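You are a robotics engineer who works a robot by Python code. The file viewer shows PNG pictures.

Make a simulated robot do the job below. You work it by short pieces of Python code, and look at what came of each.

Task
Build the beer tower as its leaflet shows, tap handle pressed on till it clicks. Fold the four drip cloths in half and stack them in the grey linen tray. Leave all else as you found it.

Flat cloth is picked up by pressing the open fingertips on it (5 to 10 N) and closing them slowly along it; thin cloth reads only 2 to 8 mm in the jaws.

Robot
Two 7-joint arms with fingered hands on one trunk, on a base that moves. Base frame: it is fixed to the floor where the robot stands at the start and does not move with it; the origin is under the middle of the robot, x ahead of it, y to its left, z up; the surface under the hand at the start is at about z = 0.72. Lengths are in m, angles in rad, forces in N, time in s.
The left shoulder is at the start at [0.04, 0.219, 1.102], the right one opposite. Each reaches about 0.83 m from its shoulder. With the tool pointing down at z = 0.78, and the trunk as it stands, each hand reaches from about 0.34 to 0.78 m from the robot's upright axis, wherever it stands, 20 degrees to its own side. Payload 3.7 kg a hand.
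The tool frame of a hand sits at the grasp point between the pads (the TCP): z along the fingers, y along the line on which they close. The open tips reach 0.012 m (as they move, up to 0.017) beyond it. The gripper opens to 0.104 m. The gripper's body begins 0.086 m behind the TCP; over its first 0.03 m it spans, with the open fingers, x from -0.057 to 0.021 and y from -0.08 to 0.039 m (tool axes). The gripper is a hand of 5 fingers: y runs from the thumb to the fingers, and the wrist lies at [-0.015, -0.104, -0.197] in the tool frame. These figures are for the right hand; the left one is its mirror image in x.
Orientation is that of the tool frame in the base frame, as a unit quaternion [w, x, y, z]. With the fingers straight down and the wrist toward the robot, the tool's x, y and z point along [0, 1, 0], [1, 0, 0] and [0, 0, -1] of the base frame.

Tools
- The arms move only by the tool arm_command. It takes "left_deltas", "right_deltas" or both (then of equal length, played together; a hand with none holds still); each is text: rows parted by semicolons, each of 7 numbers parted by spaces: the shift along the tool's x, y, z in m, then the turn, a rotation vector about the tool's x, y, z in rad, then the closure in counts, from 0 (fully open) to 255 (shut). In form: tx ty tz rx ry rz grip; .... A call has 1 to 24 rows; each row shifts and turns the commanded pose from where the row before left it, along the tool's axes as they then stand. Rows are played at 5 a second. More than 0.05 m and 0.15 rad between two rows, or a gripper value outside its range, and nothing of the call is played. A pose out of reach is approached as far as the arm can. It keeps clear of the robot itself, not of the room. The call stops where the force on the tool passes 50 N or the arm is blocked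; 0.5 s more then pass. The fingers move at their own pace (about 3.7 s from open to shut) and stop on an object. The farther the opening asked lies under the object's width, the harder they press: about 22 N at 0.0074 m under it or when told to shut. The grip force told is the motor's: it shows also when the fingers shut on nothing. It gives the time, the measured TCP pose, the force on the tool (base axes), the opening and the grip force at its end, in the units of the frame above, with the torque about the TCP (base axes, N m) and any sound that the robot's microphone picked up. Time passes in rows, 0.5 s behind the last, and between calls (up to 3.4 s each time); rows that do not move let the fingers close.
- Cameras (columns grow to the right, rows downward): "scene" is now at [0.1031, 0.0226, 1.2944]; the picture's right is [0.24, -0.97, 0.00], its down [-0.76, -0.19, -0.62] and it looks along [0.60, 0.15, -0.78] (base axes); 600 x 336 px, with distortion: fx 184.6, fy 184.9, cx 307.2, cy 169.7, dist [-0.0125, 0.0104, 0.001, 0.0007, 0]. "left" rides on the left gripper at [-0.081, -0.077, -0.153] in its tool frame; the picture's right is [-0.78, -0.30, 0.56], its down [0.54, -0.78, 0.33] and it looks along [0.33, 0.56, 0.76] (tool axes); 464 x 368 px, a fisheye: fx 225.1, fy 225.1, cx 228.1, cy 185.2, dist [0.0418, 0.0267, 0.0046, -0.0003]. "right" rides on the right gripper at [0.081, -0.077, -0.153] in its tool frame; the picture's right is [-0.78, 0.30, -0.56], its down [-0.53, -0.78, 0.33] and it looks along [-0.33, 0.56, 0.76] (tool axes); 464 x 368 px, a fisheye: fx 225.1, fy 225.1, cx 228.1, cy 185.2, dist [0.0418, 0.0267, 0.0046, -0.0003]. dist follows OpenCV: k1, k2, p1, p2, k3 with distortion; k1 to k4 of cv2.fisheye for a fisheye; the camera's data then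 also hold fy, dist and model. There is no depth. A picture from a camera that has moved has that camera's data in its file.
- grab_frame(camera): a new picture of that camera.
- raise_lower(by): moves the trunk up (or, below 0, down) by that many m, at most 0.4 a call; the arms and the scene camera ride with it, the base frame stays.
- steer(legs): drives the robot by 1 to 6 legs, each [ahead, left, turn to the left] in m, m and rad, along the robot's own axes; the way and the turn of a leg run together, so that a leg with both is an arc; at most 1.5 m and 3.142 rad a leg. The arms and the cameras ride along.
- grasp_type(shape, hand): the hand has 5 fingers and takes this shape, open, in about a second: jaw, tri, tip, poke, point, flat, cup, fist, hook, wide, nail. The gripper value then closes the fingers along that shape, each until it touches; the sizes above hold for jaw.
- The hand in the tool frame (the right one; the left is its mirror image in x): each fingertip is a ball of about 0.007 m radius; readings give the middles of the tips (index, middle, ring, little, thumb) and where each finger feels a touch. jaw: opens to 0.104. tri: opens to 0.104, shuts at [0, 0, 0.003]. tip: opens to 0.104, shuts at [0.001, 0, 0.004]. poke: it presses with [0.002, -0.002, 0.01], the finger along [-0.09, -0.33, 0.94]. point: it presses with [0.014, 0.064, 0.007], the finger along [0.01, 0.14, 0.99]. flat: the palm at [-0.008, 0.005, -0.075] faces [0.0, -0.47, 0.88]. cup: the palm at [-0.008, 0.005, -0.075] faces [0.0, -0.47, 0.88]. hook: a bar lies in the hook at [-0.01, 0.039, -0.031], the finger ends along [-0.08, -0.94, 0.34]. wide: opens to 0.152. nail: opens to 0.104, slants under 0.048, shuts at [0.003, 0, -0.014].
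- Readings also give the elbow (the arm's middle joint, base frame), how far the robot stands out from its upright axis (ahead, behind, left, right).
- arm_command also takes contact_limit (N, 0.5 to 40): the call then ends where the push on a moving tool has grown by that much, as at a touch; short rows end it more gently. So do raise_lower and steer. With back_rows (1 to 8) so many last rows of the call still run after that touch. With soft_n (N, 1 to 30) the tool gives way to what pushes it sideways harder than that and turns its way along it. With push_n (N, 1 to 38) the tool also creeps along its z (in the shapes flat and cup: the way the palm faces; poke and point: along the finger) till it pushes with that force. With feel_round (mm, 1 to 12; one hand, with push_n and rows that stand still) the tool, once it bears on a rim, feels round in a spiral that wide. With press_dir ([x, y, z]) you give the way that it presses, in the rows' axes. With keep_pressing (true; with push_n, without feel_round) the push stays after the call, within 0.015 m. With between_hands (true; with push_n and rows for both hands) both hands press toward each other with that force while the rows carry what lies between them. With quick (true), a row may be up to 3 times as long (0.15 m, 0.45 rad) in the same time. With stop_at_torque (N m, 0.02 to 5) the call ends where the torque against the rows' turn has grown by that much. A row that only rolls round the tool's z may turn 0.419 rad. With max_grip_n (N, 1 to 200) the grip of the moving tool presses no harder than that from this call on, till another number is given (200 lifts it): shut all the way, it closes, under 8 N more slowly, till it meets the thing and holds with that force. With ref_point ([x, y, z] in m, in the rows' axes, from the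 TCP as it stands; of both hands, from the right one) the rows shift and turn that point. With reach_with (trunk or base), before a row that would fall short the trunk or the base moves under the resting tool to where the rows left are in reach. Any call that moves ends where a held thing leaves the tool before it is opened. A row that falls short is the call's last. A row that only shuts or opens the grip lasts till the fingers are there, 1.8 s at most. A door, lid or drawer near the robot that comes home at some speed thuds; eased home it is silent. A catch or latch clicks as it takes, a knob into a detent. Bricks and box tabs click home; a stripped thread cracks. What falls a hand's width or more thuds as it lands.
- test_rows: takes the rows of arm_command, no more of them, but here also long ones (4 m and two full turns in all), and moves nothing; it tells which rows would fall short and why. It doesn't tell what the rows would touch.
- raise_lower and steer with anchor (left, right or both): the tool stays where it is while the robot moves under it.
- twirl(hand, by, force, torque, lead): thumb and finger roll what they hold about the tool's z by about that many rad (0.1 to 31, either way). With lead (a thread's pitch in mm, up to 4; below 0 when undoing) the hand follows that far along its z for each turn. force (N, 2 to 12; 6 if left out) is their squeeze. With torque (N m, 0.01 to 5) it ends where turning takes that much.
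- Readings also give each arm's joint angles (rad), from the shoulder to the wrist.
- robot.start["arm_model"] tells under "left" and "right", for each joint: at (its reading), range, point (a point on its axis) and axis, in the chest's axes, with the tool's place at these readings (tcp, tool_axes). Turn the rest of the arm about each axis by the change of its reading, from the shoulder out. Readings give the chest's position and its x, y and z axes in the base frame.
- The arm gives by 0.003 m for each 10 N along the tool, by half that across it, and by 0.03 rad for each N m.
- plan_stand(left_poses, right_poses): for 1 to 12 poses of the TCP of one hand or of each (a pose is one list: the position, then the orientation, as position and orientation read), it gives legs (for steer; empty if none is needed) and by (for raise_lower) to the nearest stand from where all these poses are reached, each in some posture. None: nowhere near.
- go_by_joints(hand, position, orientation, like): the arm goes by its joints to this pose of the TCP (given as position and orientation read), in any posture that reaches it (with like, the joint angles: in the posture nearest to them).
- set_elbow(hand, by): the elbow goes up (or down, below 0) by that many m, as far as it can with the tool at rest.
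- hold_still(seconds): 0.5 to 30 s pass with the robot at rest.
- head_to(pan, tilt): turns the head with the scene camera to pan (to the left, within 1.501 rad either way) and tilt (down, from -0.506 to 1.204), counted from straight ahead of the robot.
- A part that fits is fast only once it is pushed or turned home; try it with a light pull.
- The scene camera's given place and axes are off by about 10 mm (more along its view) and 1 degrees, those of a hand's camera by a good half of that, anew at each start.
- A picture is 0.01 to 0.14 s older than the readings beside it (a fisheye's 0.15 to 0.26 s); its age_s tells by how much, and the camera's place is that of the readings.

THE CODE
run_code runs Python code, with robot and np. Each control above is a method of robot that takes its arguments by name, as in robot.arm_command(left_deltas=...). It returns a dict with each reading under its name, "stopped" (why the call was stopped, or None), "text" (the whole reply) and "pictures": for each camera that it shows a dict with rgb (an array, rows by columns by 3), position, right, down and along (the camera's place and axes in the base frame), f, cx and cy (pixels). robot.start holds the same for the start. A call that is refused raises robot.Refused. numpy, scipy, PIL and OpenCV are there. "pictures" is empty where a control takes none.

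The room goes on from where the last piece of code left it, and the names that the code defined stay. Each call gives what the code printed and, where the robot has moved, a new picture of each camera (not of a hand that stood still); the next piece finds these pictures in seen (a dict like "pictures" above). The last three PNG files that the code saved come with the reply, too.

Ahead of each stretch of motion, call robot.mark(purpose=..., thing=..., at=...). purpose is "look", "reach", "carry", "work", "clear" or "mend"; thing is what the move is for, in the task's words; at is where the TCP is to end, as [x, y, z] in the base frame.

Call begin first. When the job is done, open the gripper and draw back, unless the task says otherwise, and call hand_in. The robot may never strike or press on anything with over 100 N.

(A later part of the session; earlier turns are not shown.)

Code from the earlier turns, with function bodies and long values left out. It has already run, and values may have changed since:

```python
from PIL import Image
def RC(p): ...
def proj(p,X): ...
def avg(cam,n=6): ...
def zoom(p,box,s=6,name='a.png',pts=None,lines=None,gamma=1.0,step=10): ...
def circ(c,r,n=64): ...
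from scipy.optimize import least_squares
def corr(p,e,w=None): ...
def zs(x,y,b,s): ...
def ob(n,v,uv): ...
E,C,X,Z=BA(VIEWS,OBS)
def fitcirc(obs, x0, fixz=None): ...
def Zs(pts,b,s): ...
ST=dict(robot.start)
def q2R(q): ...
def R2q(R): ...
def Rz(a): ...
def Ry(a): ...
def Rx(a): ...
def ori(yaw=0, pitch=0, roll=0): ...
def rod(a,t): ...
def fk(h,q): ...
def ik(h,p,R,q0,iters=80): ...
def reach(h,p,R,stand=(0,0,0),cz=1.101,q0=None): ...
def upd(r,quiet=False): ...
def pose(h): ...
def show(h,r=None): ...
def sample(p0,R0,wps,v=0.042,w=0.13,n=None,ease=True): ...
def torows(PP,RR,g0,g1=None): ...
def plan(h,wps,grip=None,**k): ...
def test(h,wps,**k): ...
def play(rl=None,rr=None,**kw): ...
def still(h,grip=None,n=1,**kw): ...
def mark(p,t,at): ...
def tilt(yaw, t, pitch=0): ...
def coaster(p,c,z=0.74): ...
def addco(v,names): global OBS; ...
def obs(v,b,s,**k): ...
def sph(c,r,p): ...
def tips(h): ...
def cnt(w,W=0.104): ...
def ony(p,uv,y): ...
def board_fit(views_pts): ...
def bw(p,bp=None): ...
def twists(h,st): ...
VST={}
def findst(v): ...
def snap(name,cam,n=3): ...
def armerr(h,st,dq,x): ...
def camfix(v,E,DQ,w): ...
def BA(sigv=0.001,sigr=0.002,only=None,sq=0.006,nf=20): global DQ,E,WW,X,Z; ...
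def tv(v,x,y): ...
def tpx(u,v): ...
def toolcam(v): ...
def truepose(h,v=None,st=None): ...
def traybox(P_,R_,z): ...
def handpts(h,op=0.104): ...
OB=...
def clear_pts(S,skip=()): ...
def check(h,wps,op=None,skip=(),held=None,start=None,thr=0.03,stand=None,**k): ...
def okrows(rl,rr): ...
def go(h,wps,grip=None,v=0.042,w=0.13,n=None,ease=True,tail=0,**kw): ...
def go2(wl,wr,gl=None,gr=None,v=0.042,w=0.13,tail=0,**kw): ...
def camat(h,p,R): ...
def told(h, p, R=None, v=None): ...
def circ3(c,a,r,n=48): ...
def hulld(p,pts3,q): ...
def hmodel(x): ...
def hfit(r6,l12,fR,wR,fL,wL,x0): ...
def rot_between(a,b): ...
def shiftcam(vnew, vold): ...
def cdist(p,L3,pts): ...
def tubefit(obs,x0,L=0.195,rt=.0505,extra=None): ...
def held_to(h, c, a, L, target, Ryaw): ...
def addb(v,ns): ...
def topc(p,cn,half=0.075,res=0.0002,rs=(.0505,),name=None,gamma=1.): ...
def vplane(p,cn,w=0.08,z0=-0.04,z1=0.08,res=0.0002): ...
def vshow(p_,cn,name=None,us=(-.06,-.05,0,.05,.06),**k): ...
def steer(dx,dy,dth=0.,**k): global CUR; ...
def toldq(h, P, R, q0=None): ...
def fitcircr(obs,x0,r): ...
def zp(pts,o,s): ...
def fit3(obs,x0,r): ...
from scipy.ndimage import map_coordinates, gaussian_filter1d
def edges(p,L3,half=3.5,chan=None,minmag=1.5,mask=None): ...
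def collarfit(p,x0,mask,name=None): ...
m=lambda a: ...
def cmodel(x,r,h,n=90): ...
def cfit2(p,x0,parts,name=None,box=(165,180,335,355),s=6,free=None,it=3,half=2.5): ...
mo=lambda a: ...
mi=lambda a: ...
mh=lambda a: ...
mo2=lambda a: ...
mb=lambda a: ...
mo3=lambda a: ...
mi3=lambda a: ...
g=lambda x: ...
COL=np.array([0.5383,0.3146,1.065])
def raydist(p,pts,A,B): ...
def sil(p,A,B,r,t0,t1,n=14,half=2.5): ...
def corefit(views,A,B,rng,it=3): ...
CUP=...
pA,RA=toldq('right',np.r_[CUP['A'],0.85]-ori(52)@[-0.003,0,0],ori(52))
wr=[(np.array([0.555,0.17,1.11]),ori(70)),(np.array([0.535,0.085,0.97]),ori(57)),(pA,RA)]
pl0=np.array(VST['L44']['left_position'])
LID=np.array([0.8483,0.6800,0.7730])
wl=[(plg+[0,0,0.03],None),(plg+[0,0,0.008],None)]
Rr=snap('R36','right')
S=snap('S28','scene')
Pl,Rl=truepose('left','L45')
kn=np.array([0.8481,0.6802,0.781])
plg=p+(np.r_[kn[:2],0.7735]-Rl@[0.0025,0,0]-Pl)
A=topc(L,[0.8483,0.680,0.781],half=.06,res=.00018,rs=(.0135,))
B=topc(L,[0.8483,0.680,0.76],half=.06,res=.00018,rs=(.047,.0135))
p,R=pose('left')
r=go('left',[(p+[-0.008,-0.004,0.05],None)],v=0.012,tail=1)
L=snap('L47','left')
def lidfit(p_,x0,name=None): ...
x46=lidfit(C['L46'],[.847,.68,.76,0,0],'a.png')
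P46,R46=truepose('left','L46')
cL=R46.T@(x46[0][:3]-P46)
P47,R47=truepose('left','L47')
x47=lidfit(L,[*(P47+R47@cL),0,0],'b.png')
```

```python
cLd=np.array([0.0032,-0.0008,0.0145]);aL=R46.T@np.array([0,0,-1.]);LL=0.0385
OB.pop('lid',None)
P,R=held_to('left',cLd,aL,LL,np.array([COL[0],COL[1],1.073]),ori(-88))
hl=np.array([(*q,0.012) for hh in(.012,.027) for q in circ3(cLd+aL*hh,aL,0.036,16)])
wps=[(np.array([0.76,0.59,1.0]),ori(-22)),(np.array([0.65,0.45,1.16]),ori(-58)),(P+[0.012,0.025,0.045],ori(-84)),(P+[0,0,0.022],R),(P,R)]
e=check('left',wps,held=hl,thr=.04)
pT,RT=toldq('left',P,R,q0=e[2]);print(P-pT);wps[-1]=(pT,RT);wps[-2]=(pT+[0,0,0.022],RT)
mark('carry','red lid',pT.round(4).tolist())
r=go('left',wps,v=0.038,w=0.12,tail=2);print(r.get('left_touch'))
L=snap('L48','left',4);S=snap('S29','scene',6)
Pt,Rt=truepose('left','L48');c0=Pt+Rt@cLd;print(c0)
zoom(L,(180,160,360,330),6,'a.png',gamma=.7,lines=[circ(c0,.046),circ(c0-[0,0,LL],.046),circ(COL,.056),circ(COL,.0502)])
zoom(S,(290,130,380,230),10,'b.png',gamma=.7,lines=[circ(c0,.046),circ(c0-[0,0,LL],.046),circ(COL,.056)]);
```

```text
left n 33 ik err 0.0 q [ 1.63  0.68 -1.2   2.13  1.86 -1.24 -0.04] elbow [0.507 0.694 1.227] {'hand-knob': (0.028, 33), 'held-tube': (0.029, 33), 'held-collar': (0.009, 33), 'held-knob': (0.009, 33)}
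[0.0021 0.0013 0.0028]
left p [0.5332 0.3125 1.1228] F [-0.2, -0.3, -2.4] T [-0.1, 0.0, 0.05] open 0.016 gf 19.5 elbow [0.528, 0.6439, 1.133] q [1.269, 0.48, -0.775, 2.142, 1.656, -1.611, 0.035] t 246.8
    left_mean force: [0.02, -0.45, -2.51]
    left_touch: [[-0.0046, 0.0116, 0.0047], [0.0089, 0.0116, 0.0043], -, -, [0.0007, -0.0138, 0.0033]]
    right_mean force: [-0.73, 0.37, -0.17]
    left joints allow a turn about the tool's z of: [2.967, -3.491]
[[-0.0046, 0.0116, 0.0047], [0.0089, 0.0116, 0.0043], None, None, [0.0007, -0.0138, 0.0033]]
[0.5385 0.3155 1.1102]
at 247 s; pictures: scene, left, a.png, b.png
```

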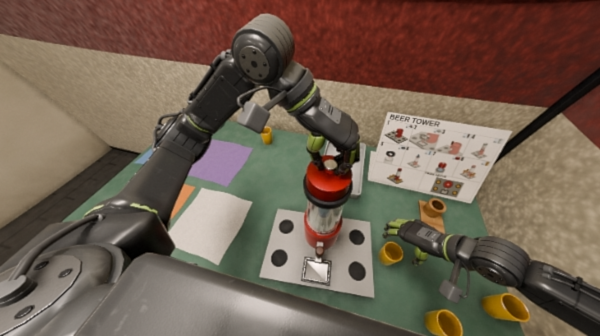

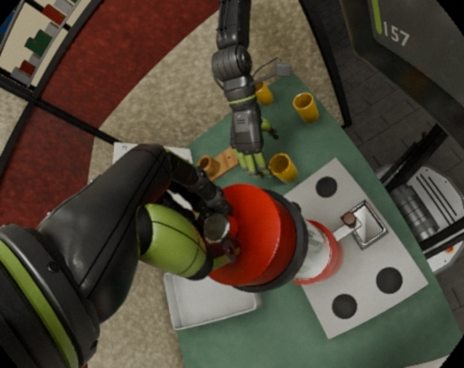

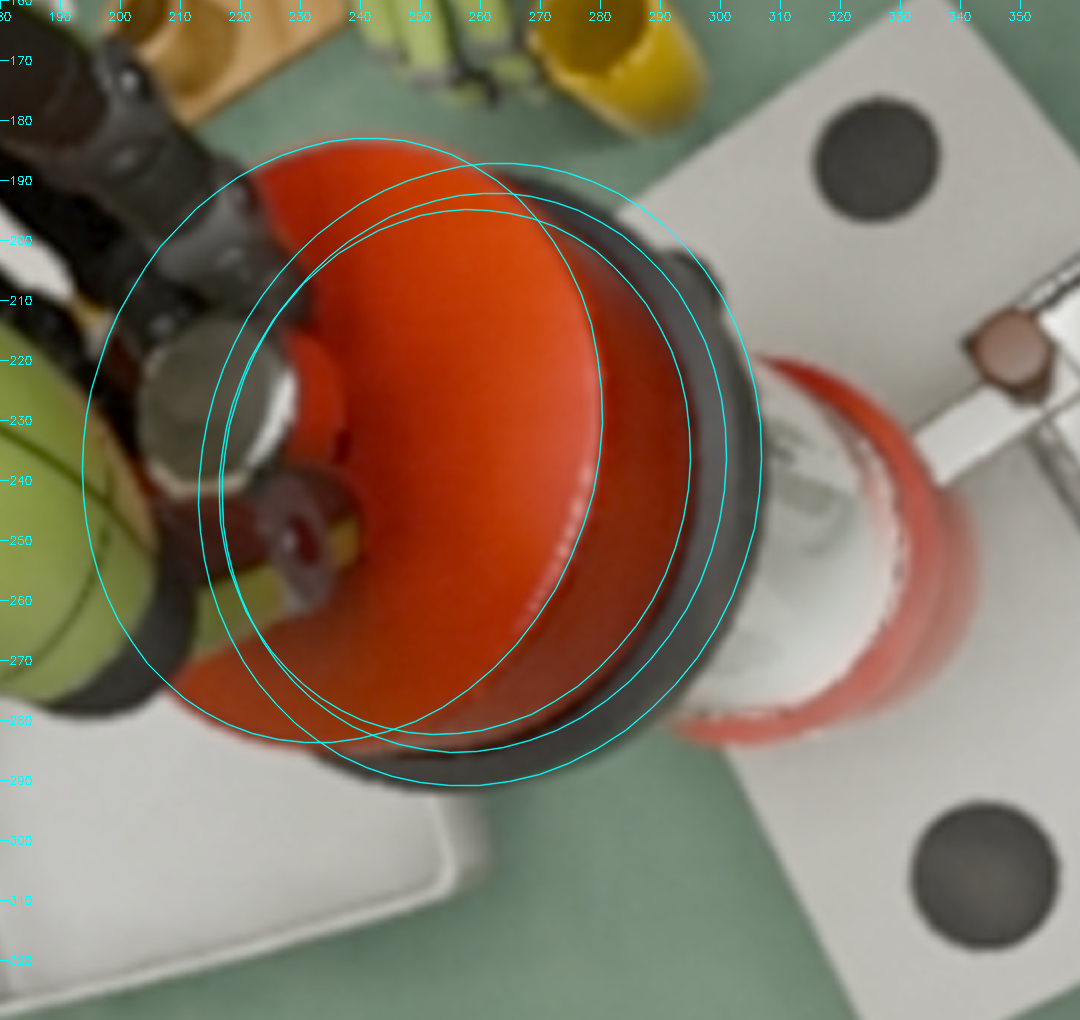

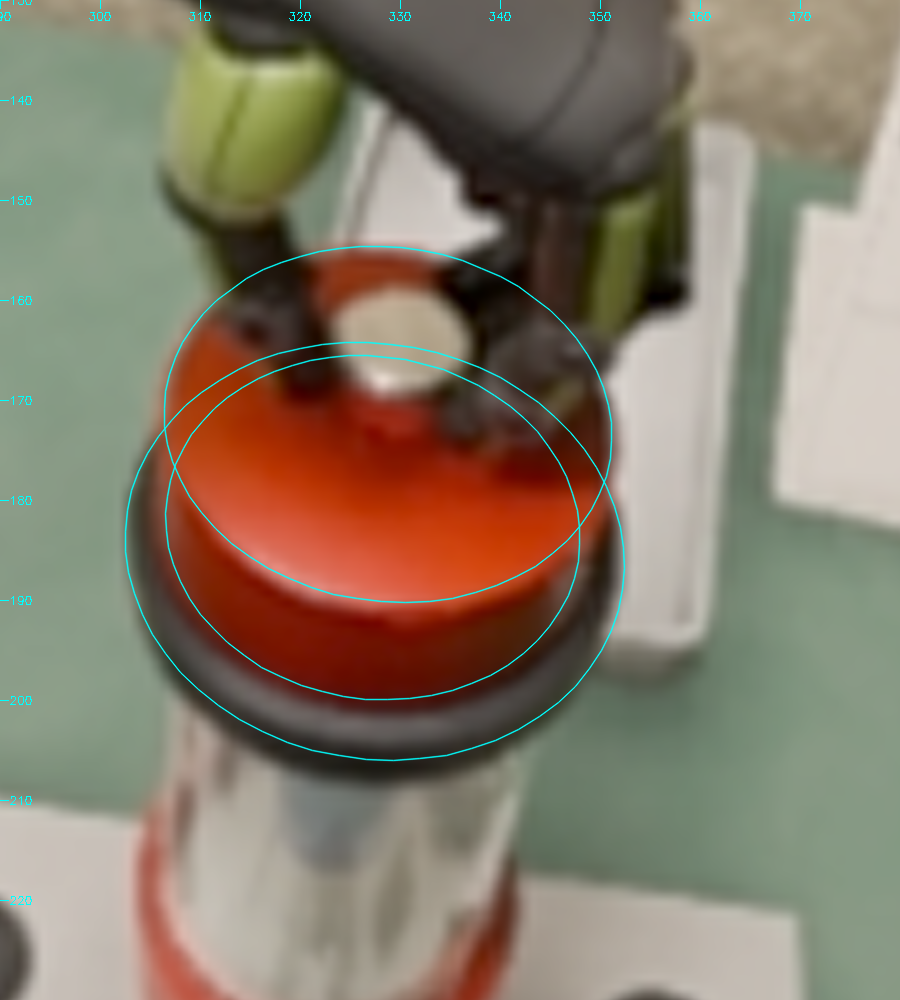

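```python
for v in('S22','S28'):
    p_=C[v];es=edges(p_,circ(COL+[.001,0,0],.056,90),2.2,mask=lambda a:a[1]<190 and not(318<a[0]<335),minmag=2)
    eb=edges(p_,circ(COL+[.001,0,-.019],.056,90),2.2,mask=lambda a:a[1]>196,minmag=2)
    f=lambda x:np.r_[cdist(p_,circ([x[0],x[1],1.065],x[2],300),es),cdist(p_,circ([x[0],x[1],1.046],x[2],300),eb)]
    so=least_squares(f,[*COL[:2],.056],x_scale=.001,loss='soft_l1',f_scale=.3);print(v,so.x.round(4))
A=topc(L,COL+[0.003,0,0],rs=(.056,.0502),gamma=.6);B=topc(L,c0-[0,0,LL],rs=(.046,),gamma=.6)
Image.fromarray(np.hstack([A,B])).save('a.png')
A=topc(S,COL+[0.003,0,0],rs=(.056,.0502),gamma=.6);B=topc(S,c0-[0,0,LL],rs=(.046,),gamma=.6)
Image.fromarray(np.hstack([A,B])).save('b.png')
```

```text
S22 [0.5393 0.3151 0.0554]
S28 [0.5406 0.3141 0.0548]
at 247 s; pictures: a.png, b.png
```

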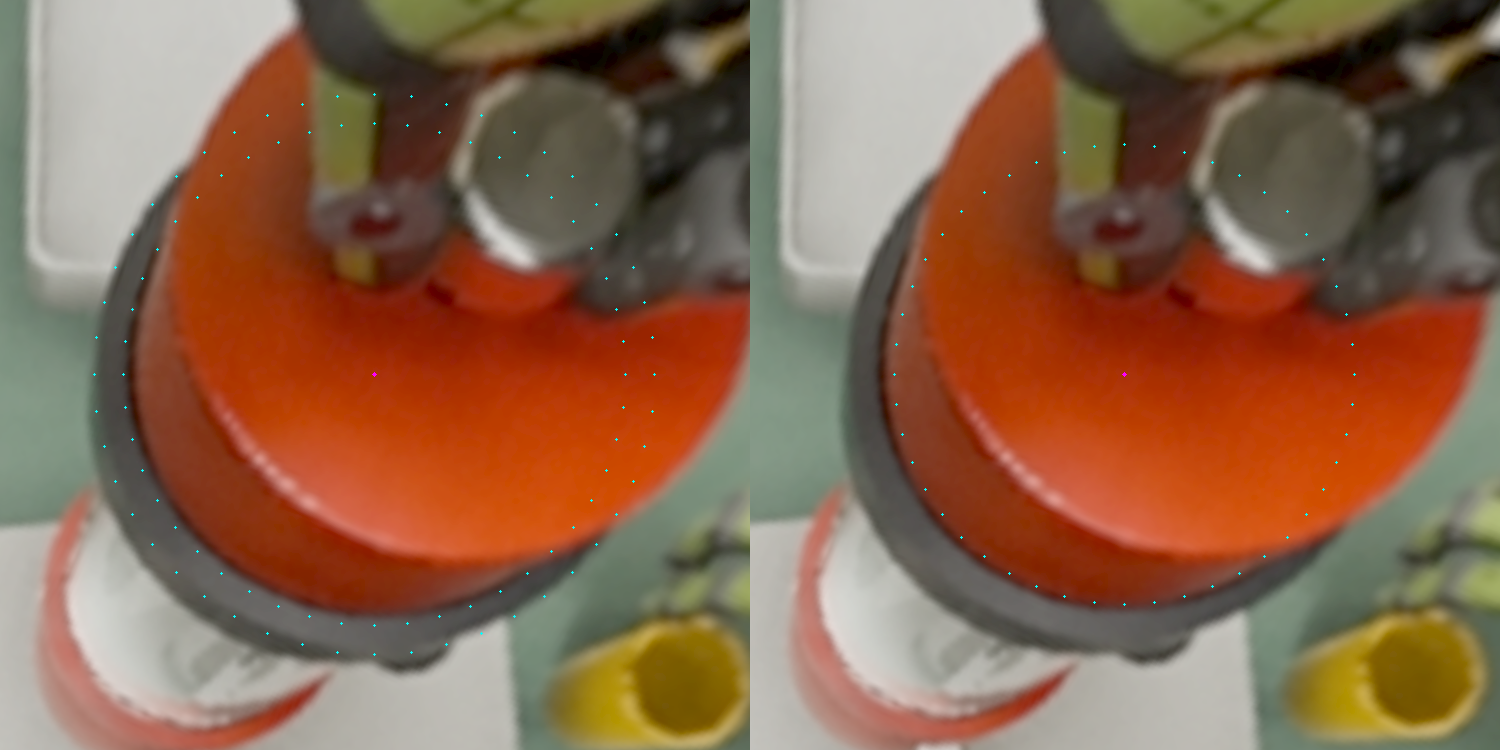

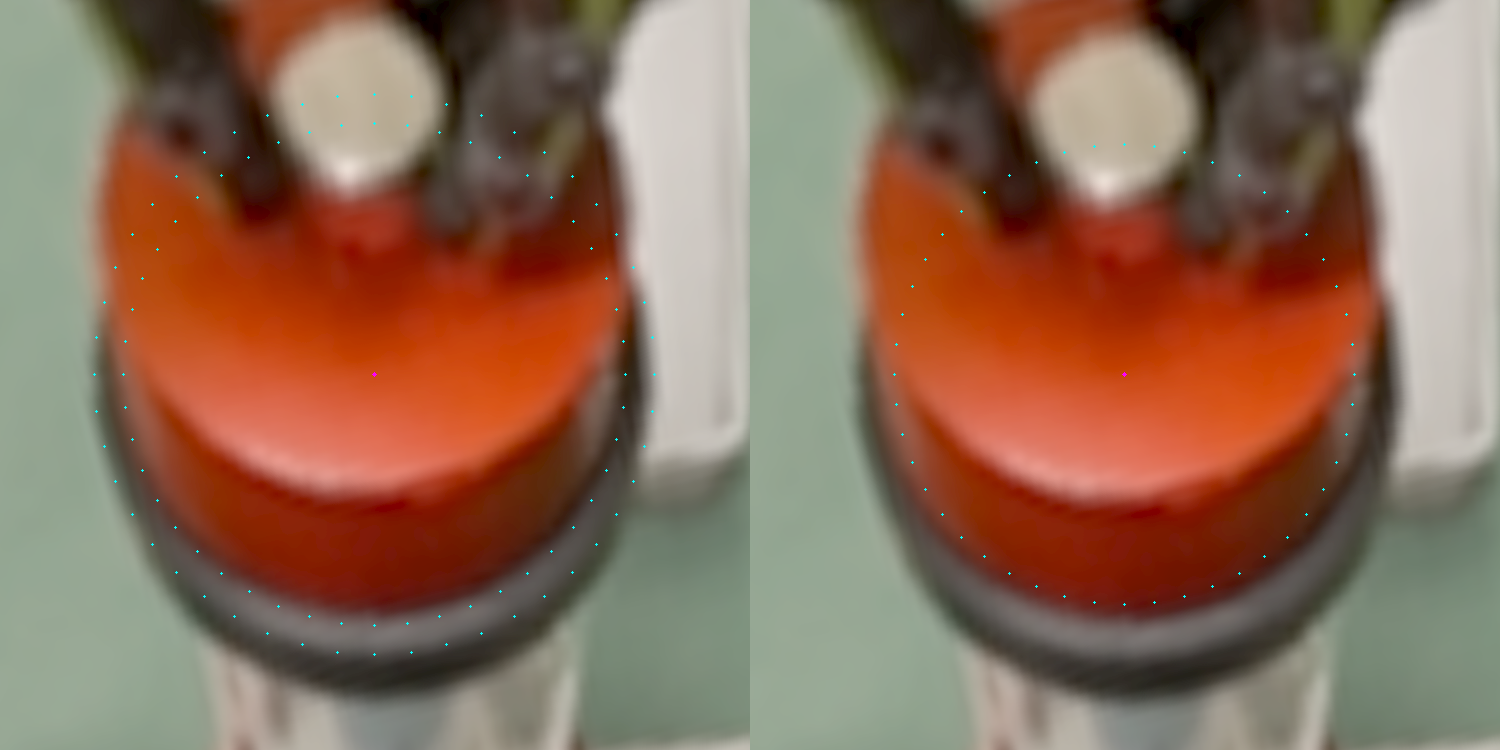

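```python
p,R=pose('left')
d=np.array([0.0033,-0.001,0])
r=go('left',[(p+d+[0,0,-0.002],None),(p+d+[0,0,-0.005],None),(p+d+[0,0,-0.024],None)],v=0.003,ease=False,contact_limit=4);print(r.get('left_touch'),pose('left')[0]-p)
L=snap('L49','left');S=snap('S30','scene',6)
COL=np.array([0.541,0.3146,1.065])
A=topc(S,COL,rs=(.056,.0502),gamma=.7);B=topc(L,COL,rs=(.056,.0502),gamma=.7)
Image.fromarray(np.hstack([A,B])).save('a.png')
```

```text
STOPPED: stopped in row 7 (left hand): the force on the tool changed by as much as was asked; the commanded pose now lies on the row's line, as far along as the tool got
left p [0.5364 0.3114 1.1109] F [-0.8, -0.7, -0.1] T [0.05, -0.01, 0.0] open 0.016 gf 19.6 elbow [0.525, 0.6461, 1.1251] q [1.239, 0.487, -0.789, 2.143, 1.63, -1.595, 0.014] t 248.8
    left_touch: [[-0.0038, 0.0111, 0.0052], [0.0089, 0.0122, 0.0031], -, -, [0.0012, -0.014, 0.0022]]
    left joints allow a turn about the tool's z of: [2.967, -3.491]
    stopped in row 7 (left hand): the force on the tool changed by as much as was asked; the commanded pose now lies on the row's line, as far along as the tool got
[[-0.0038, 0.0111, 0.0052], [0.0089, 0.0122, 0.0031], None, None, [0.0012, -0.014, 0.0022]] [ 0.0032 -0.0011 -0.0119]
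at 249 s; pictures: scene, left, a.png
```

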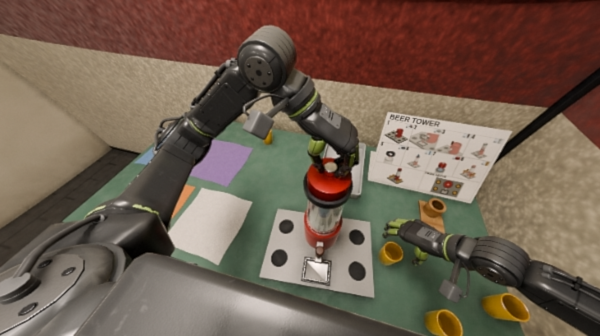

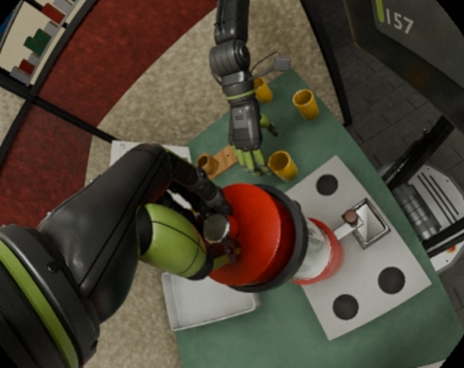

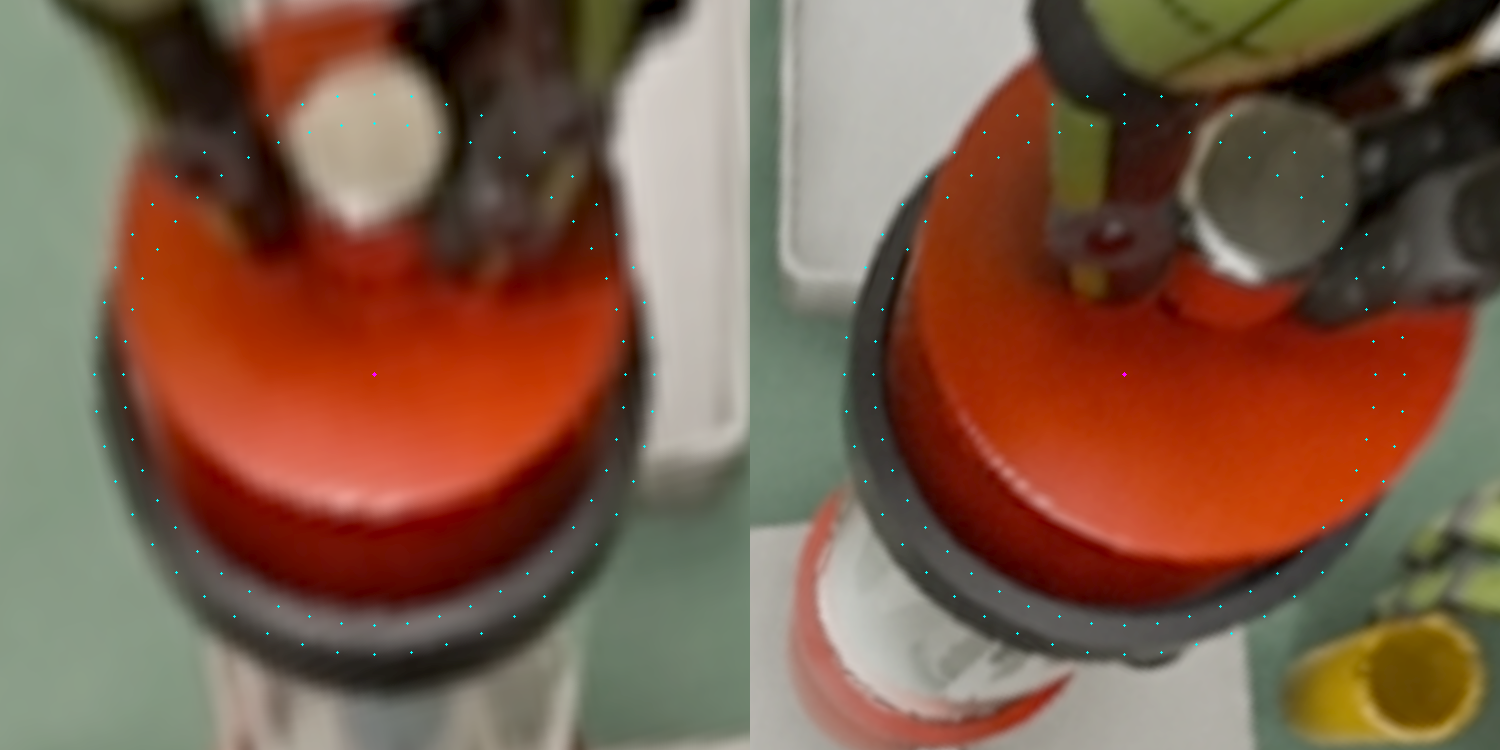

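```python
p,R=pose('left')
r=go('left',[(p+[0,0,-0.006],None)],v=0.0012,ease=False,contact_limit=6);print(r.get('left_touch'),pose('left')[0]-p)
L=snap('L50','left');S=snap('S31','scene',6)
A=topc(S,COL,rs=(.056,.0502),gamma=.7);B=topc(L,COL,rs=(.056,.0502),gamma=.7)
Image.fromarray(np.hstack([A,B])).save('a.png')
```

```text
STOPPED: stopped in row 5 (left hand): the force on the tool changed by as much as was asked; the commanded pose now lies on the row's line, as far along as the tool got
left p [0.5364 0.3113 1.1106] F [0.3, 0.0, 0.4] T [-0.03, 0.06, 0.0] open 0.0165 gf 20.0 elbow [0.5241, 0.6461, 1.1249] q [1.237, 0.487, -0.791, 2.145, 1.628, -1.595, 0.016] t 250.2
    left_touch: [[-0.0057, 0.0106, 0.0051], [0.0091, 0.0123, 0.0036], -, -, [0.0016, -0.0142, 0.0038]]
    left joints allow a turn about the tool's z of: [2.967, -3.491]
    stopped in row 5 (left hand): the force on the tool changed by as much as was asked; the commanded pose now lies on the row's line, as far along as the tool got
[[-0.0057, 0.0106, 0.0051], [0.0091, 0.0123, 0.0036], None, None, [0.0016, -0.0142, 0.0038]] [ 0.     -0.0001 -0.0003]
at 250 s; pictures: scene, a.png
```

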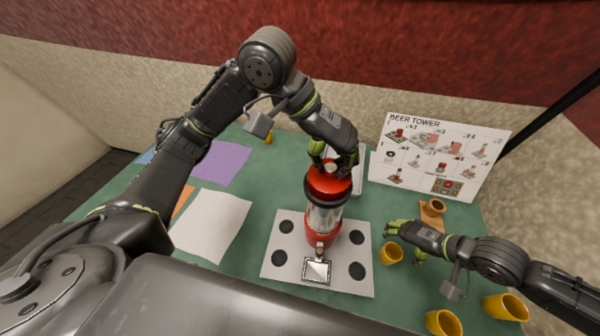

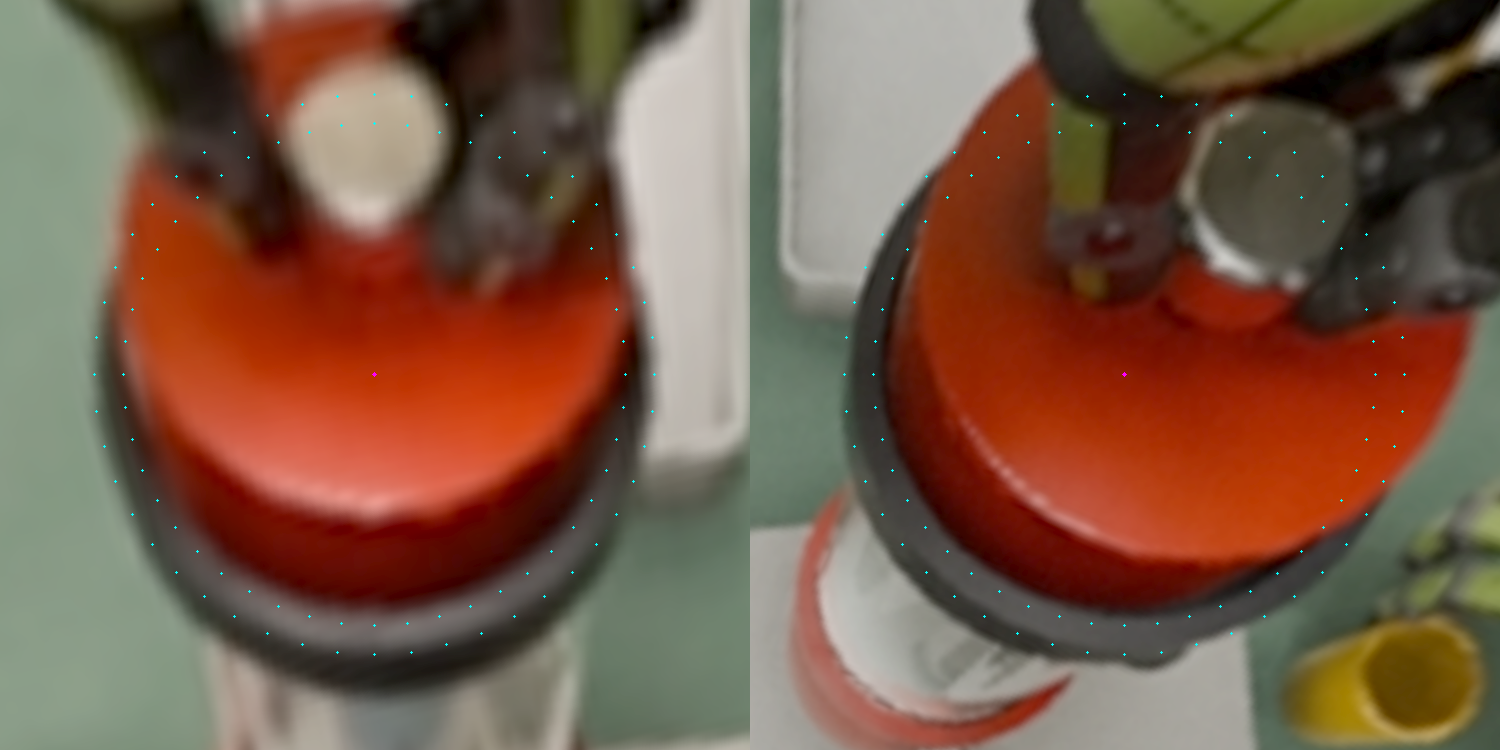

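```python
p,R=pose('left')
mark('clear','red lid',(p+[0,0,0.05]).round(4).tolist())
r=still('left',cnt(0.044,.152),n=1)
r=go('left',[(p+[0,0.01,0.045],None)],v=0.02,tail=1)
L=snap('L51','left',4);S=snap('S32','scene',6)
lt=np.array([0.5415,0.315,1.097])
A=topc(S,lt,rs=(.047,),gamma=.7);B=topc(L,lt,rs=(.047,),gamma=.7)
Image.fromarray(np.hstack([A,B])).save('a.png')
zoom(L,(200,180,360,320),7,'b.png',gamma=.7)
# cup A and its coaster from the right camera
Rr=snap('R36','right',4)
def cupfit(p_,x0,name=None,r=.0292):
    x=np.array(x0,float)
    for k,hf in enumerate((7,3,2)):
        q=proj(p_,circ(x,r,72));c=q.mean(0);t=q-c;t/=np.linalg.norm(t,axis=1)[:,None];s=np.arange(-hf,hf+.01,.25);pts=[]
        im=p_['rgb'].astype(float);Y=im[...,0]+im[...,1]-2*im[...,2]*0
        for a,n_ in zip(q,t):
            pr=gaussian_filter1d(map_coordinates(im[...,0],[a[1]+s*n_[1],a[0]+s*n_[0]],order=1),2);j=pr.argmax()
            if 1<j<len(s)-2: pts.append(a+n_*s[j])
        f=lambda y:cdist(p_,circ([y[0],y[1],x[2]],y[2],200),pts)
        so=least_squares(f,[x[0],x[1],r],x_scale=.001,loss='cauchy',f_scale=.5);x[:2]=so.x[:2];r=so.x[2]
    if name: zoom(p_,(c[0]-50,c[1]-50,c[0]+50,c[1]+50),7,name,pts=np.array(pts),lines=[circ(x,r)])
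    return x.round(4),round(r,4),round(float(np.median(np.abs(so.fun))),2)
for z in(.79,.795,.80):print(z,cupfit(Rr,[.518,.084,z],'c.png',r=.028),cupfit(C['L43'],[.518,.082,z],r=.028),cupfit(S,[.518,.082,z],r=.028))
```

```text
left p [0.5362 0.3112 1.1104] F [0.1, 0.1, -0.1] T [-0.02, 0.02, -0.01] open 0.0447 gf 0.1 elbow [0.5241, 0.6461, 1.1249] q [1.237, 0.487, -0.791, 2.145, 1.628, -1.595, 0.016] t 251.6
    left_mean force: [0.07, -0.07, 0.3]
    right_mean force: [-0.81, 0.28, -0.12]
    left joints allow a turn about the tool's z of: [2.967, -3.491]
left p [0.5361 0.3224 1.1562] F [0.0, -0.1, -0.2] T [0.0, 0.0, -0.01] open 0.0445 gf 0.1 elbow [0.532, 0.6439, 1.155] q [1.346, 0.478, -0.731, 2.089, 1.737, -1.656, 0.042] t 252.8
    left joints allow a turn about the tool's z of: [2.967, -3.665]
0.79 (array([0.5208, 0.0851, 0.79  ]), np.float64(0.0284), 0.23) (array([0.5183, 0.0737, 0.79  ]), np.float64(0.0275), 0.23) (array([0.5184, 0.0785, 0.79  ]), np.float64(0.0274), 0.24)
0.795 (array([0.5181, 0.0847, 0.795 ]), np.float64(0.0277), 0.21) (array([0.5176, 0.0767, 0.795 ]), np.float64(0.0272), 0.24) (array([0.5167, 0.0804, 0.795 ]), np.float64(0.0271), 0.19)
0.8 (array([0.5155, 0.0843, 0.8   ]), np.float64(0.0271), 0.24) (array([0.517 , 0.0797, 0.8   ]), np.float64(0.0269), 0.12) (array([0.515 , 0.0821, 0.8   ]), np.float64(0.0269), 0.21)
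at 253 s; pictures: scene, left, a.png, b.png, c.png
```

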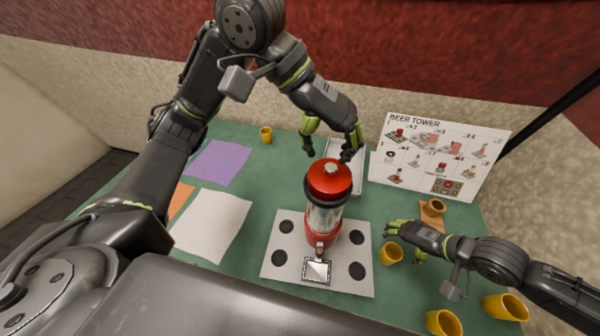

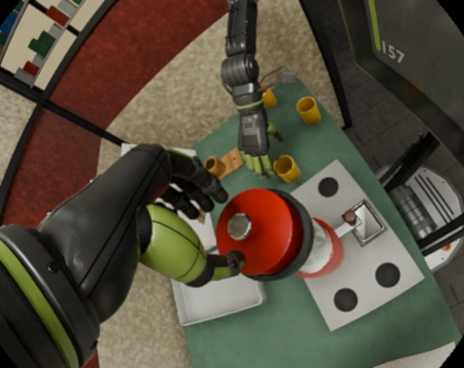

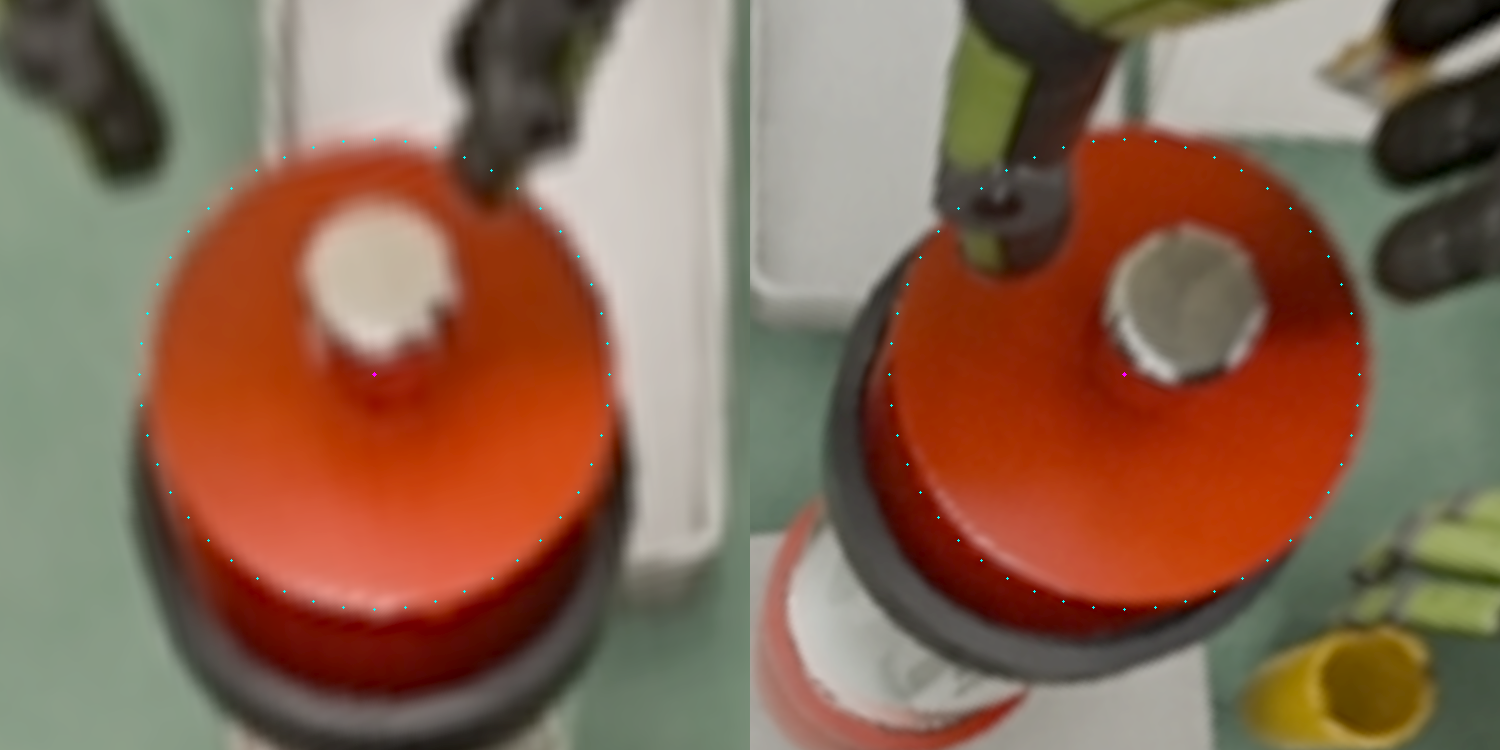

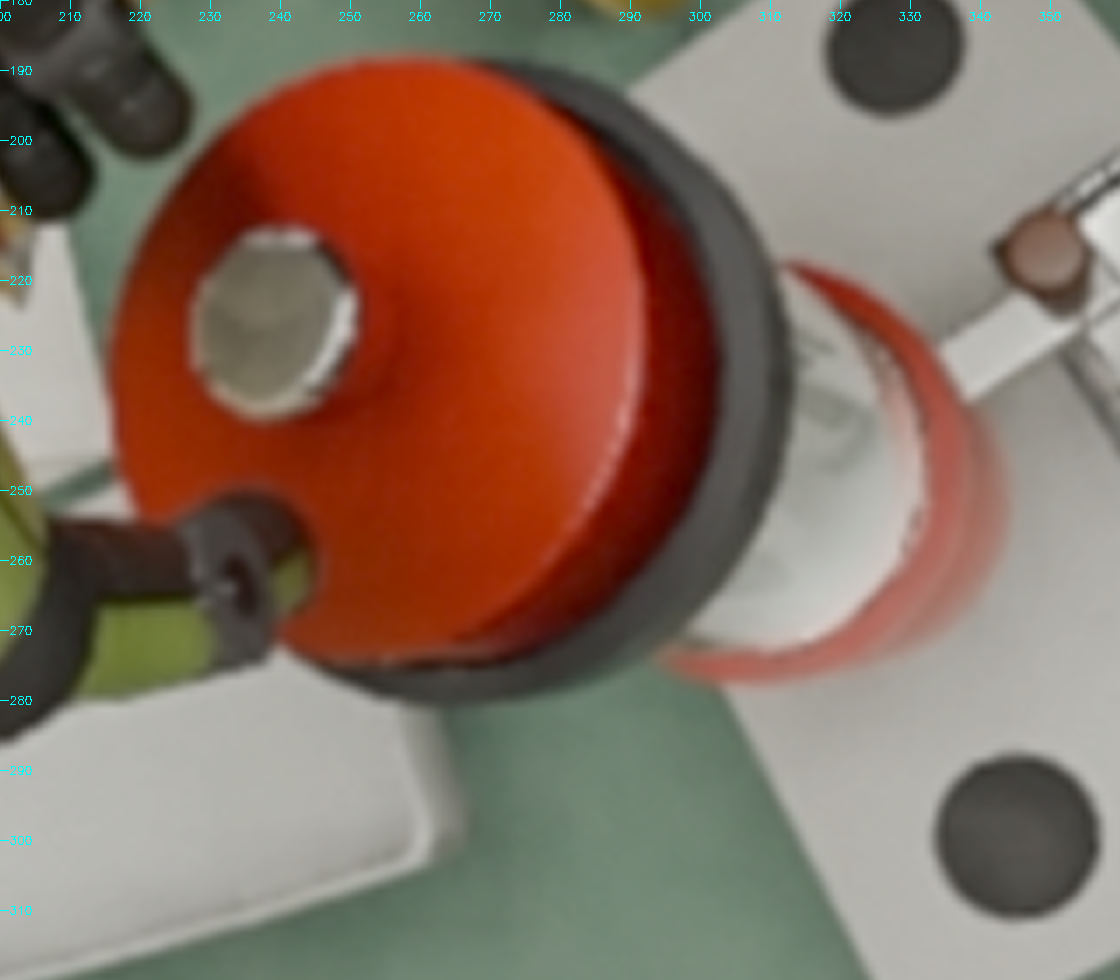

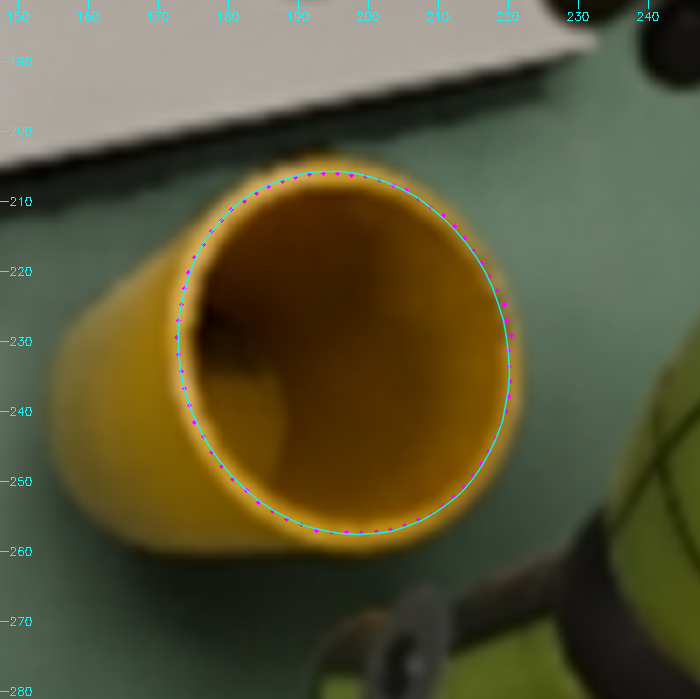

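```python
OB['lid']=(0.5415,0.315,0.047,1.06,1.10);OB['knob']=(0.5415,0.315,0.015,1.06,1.122)
CUP['A']=np.array([0.515,0.084])
for v in('L44','L45','L46','L47'):print(v,[cupfit(C[v],[.965,.6876,z],r=.027)[:2] for z in(.801,)])
for k in 'BC':print(k,[(v,cupfit(C[v],[*CUP[k],.801],r=.027)) for v in('S32','L43')])
qL=np.array(VST['L46']['left_joint angles'])
for st,cz in[((.21,.29,0),1.2),((.21,.29,0),1.05),((.25,.42,0),1.2),((.25,.42,0),1.1),((.27,.45,0),1.2)]:
    for pit in(0,8,15):
        print(st,cz,pit,reach('left',[.965,.6876,.785],ori(8,pit),st,cz,qL))
print(ST['robot x, y, heading'],ST['chest position'],ST['stands out'],ST['trunk travel left (down, up)'])
```

```text
L44 [(array([0.9588, 0.6879, 0.801 ]), np.float64(0.0265))]
L45 [(array([0.9576, 0.6872, 0.801 ]), np.float64(0.0264))]
L46 [(array([0.9568, 0.6871, 0.801 ]), np.float64(0.0264))]
L47 [(array([0.9581, 0.6876, 0.801 ]), np.float64(0.0264))]
B [('S32', (array([ 0.3689, -0.0483,  0.801 ]), np.float64(0.0273), 0.02)), ('L43', (array([ 0.3711, -0.0493,  0.801 ]), np.float64(0.0268), 0.2))]
C [('S32', (array([ 0.4513, -0.2204,  0.801 ]), np.float64(0.0277), 0.2)), ('L43', (array([ 0.4525, -0.2249,  0.801 ]), np.float64(0.0306), 0.22))]
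(0.21, 0.29, 0) 1.2 0 (array([ 1.17,  0.44, -1.51,  0.36,  1.48, -0.51,  0.11]), np.float64(0.065), array([0.522, 0.623, 1.086]))
(0.21, 0.29, 0) 1.2 8 (array([ 1.16,  0.41, -1.55,  0.3 ,  1.57, -0.35,  0.04]), np.float64(0.0446), array([0.523, 0.617, 1.081]))
(0.21, 0.29, 0) 1.2 15 (array([ 1.1 ,  0.33, -1.04,  0.15,  1.35, -0.26, -0.25]), np.float64(0.0284), array([0.526, 0.595, 1.072]))
(0.21, 0.29, 0) 1.05 0 (array([ 1.34,  0.42, -0.96,  0.35,  0.99, -0.87,  0.02]), np.float64(0.027), array([0.54 , 0.622, 0.996]))
(0.21, 0.29, 0) 1.05 8 (array([ 1.36,  0.31, -0.3 ,  0.13,  0.5 , -0.71, -0.2 ]), np.float64(0.0041), array([0.55 , 0.599, 1.007]))
(0.21, 0.29, 0) 1.05 15 (array([ 1.16,  0.45, -0.59,  0.55,  0.68, -0.71,  0.04]), np.float64(0.0), array([0.522, 0.636, 0.951]))
(0.25, 0.42, 0) 1.2 0 (array([ 1.15,  0.11, -0.51,  0.13,  0.45, -0.62,  0.15]), np.float64(0.0012), array([0.585, 0.664, 1.087]))
(0.25, 0.42, 0) 1.2 8 (array([ 0.94,  0.26, -0.68,  0.6 ,  0.38, -0.66,  0.44]), np.float64(0.0), array([0.548, 0.709, 1.031]))
(0.25, 0.42, 0) 1.2 15 (array([ 0.83,  0.3 , -0.63,  0.75,  0.2 , -0.59,  0.58]), np.float64(0.0), array([0.527, 0.719, 1.006]))
(0.25, 0.42, 0) 1.1 0 (array([ 1.1 ,  0.32, -0.69,  0.73,  0.53, -1.03,  0.36]), np.float64(0.0), array([0.568, 0.724, 0.976]))
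(0.25, 0.42, 0) 1.1 8 (array([ 0.98,  0.38, -0.67,  0.94,  0.42, -0.96,  0.48]), np.float64(0.0), array([0.546, 0.744, 0.947]))
(0.25, 0.42, 0) 1.1 15 (array([ 0.89,  0.41, -0.65,  1.06,  0.3 , -0.89,  0.57]), np.float64(0.0), array([0.529, 0.753, 0.927]))
(0.27, 0.45, 0) 1.2 0 (array([ 0.96,  0.24, -0.71,  0.63,  0.43, -0.84,  0.44]), np.float64(0.0), array([0.574, 0.729, 1.036]))
(0.27, 0.45, 0) 1.2 8 (array([ 0.84,  0.29, -0.69,  0.83,  0.27, -0.78,  0.58]), np.float64(0.0), array([0.55 , 0.746, 1.008]))
(0.27, 0.45, 0) 1.2 15 (array([ 0.75,  0.3 , -0.63,  0.93,  0.1 , -0.7 ,  0.68]), np.float64(0.0), array([0.53 , 0.75 , 0.988]))
[0.2099, 0.2903, 0.002] [0.2107, 0.2893, 1.2044] [0.4, 0.31, 0.43, 0.6] [-0.442, 0.03]
at 253 s; pictures: none, as the robot has not moved
```

```python
Pt,Rt=truepose('right','R36');p,R=pose('right')
pg=p+(np.r_[CUP['A'],0.785]-Rt@[-0.0035,0,0]-Pt);print(pg)
wr=[(pg+[0,0,0.035],None),(pg,None)]
wl=[(np.array([0.62,0.42,1.16]),ori(-62)),(np.array([0.80,0.52,1.03]),ori(-22,3)),(np.array([0.915,0.553,0.865]),ori(4,7))]
check('left',wl,op=.08,thr=.05);check('right',wr,op=.082,thr=.04)
mark('reach','cup',pg.round(4).tolist())
r=go2(wl,wr,cnt(0.082,.152),None)
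r=still('right',255,n=1,max_grip_n=12)
print(ST['right_fingertips'],r.get('right_touch'))
Rr=snap('R37','right')
zoom(Rr,(150,160,300,310),6,'a.png');
```

```text
[0.513  0.0871 0.7849]
left n 29 ik err 0.0 q [ 1.17  0.53 -1.29  0.94  0.79 -0.76  0.69] elbow [0.512 0.651 1.099] {'hand-knob': (0.027, 1), 'hand-lid': (0.046, 0)}
right n 4 ik err 0.0 q [ 0.27  1.22 -1.02  2.19  0.78 -0.6   0.11] elbow [ 0.295 -0.224  1.087] {'hand-cupA': (0.007, 4)}
left p [0.9158 0.553  0.8649] F [-0.1, 0.9, 1.6] T [-0.08, 0.14, -0.11] open 0.0815 gf 0.1 elbow [0.5, 0.632, 1.0539] q [0.984, 0.443, -0.834, 0.955, 0.557, -0.883, 0.487] t 256.6
right p [0.5124 0.0879 0.7849] F [-0.8, 0.5, -0.3] T [-0.04, -0.12, -0.1] open 0.0838 gf 0.0 elbow [0.293, -0.222, 1.0901] q [0.271, 1.23, -1.016, 2.194, 0.777, -0.588, 0.113] t 256.6
    left joints allow a turn about the tool's z of: [0.698, -1.047]
    right joints allow a turn about the tool's z of: [2.443, -4.189]
right p [0.5123 0.0887 0.7847] F [-0.7, 0.4, 0.0] T [-0.07, -0.1, -0.09] open 0.0462 gf 12.4 elbow [0.293, -0.222, 1.0901] q [0.267, 1.229, -1.014, 2.196, 0.77, -0.592, 0.119] t 259.6
    left_mean force: [0.22, 0.67, 1.72]
    right_mean force: [-0.68, 0.36, -0.18]
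    right_touch: [[0.0047, 0.0248, 0.0045], [-0.0097, 0.0259, 0.0046], [-0.0228, 0.0183, 0.0002], -, [-0.0009, -0.0294, 0.003]]
    right joints allow a turn about the tool's z of: [2.443, -4.189]
[[0.0071, 0.029, 0.0042], [-0.0109, 0.0299, 0.0041], [-0.0268, 0.0236, -0.0003], [-0.0431, 0.0254, -0.0118], [0.0001, -0.0352, 0.0024]] [[0.0047, 0.0248, 0.0045], [-0.0097, 0.0259, 0.0046], [-0.0228, 0.0183, 0.0002], None, [-0.0009, -0.0294, 0.003]]
at 260 s; pictures: scene, right, left, a.png
```

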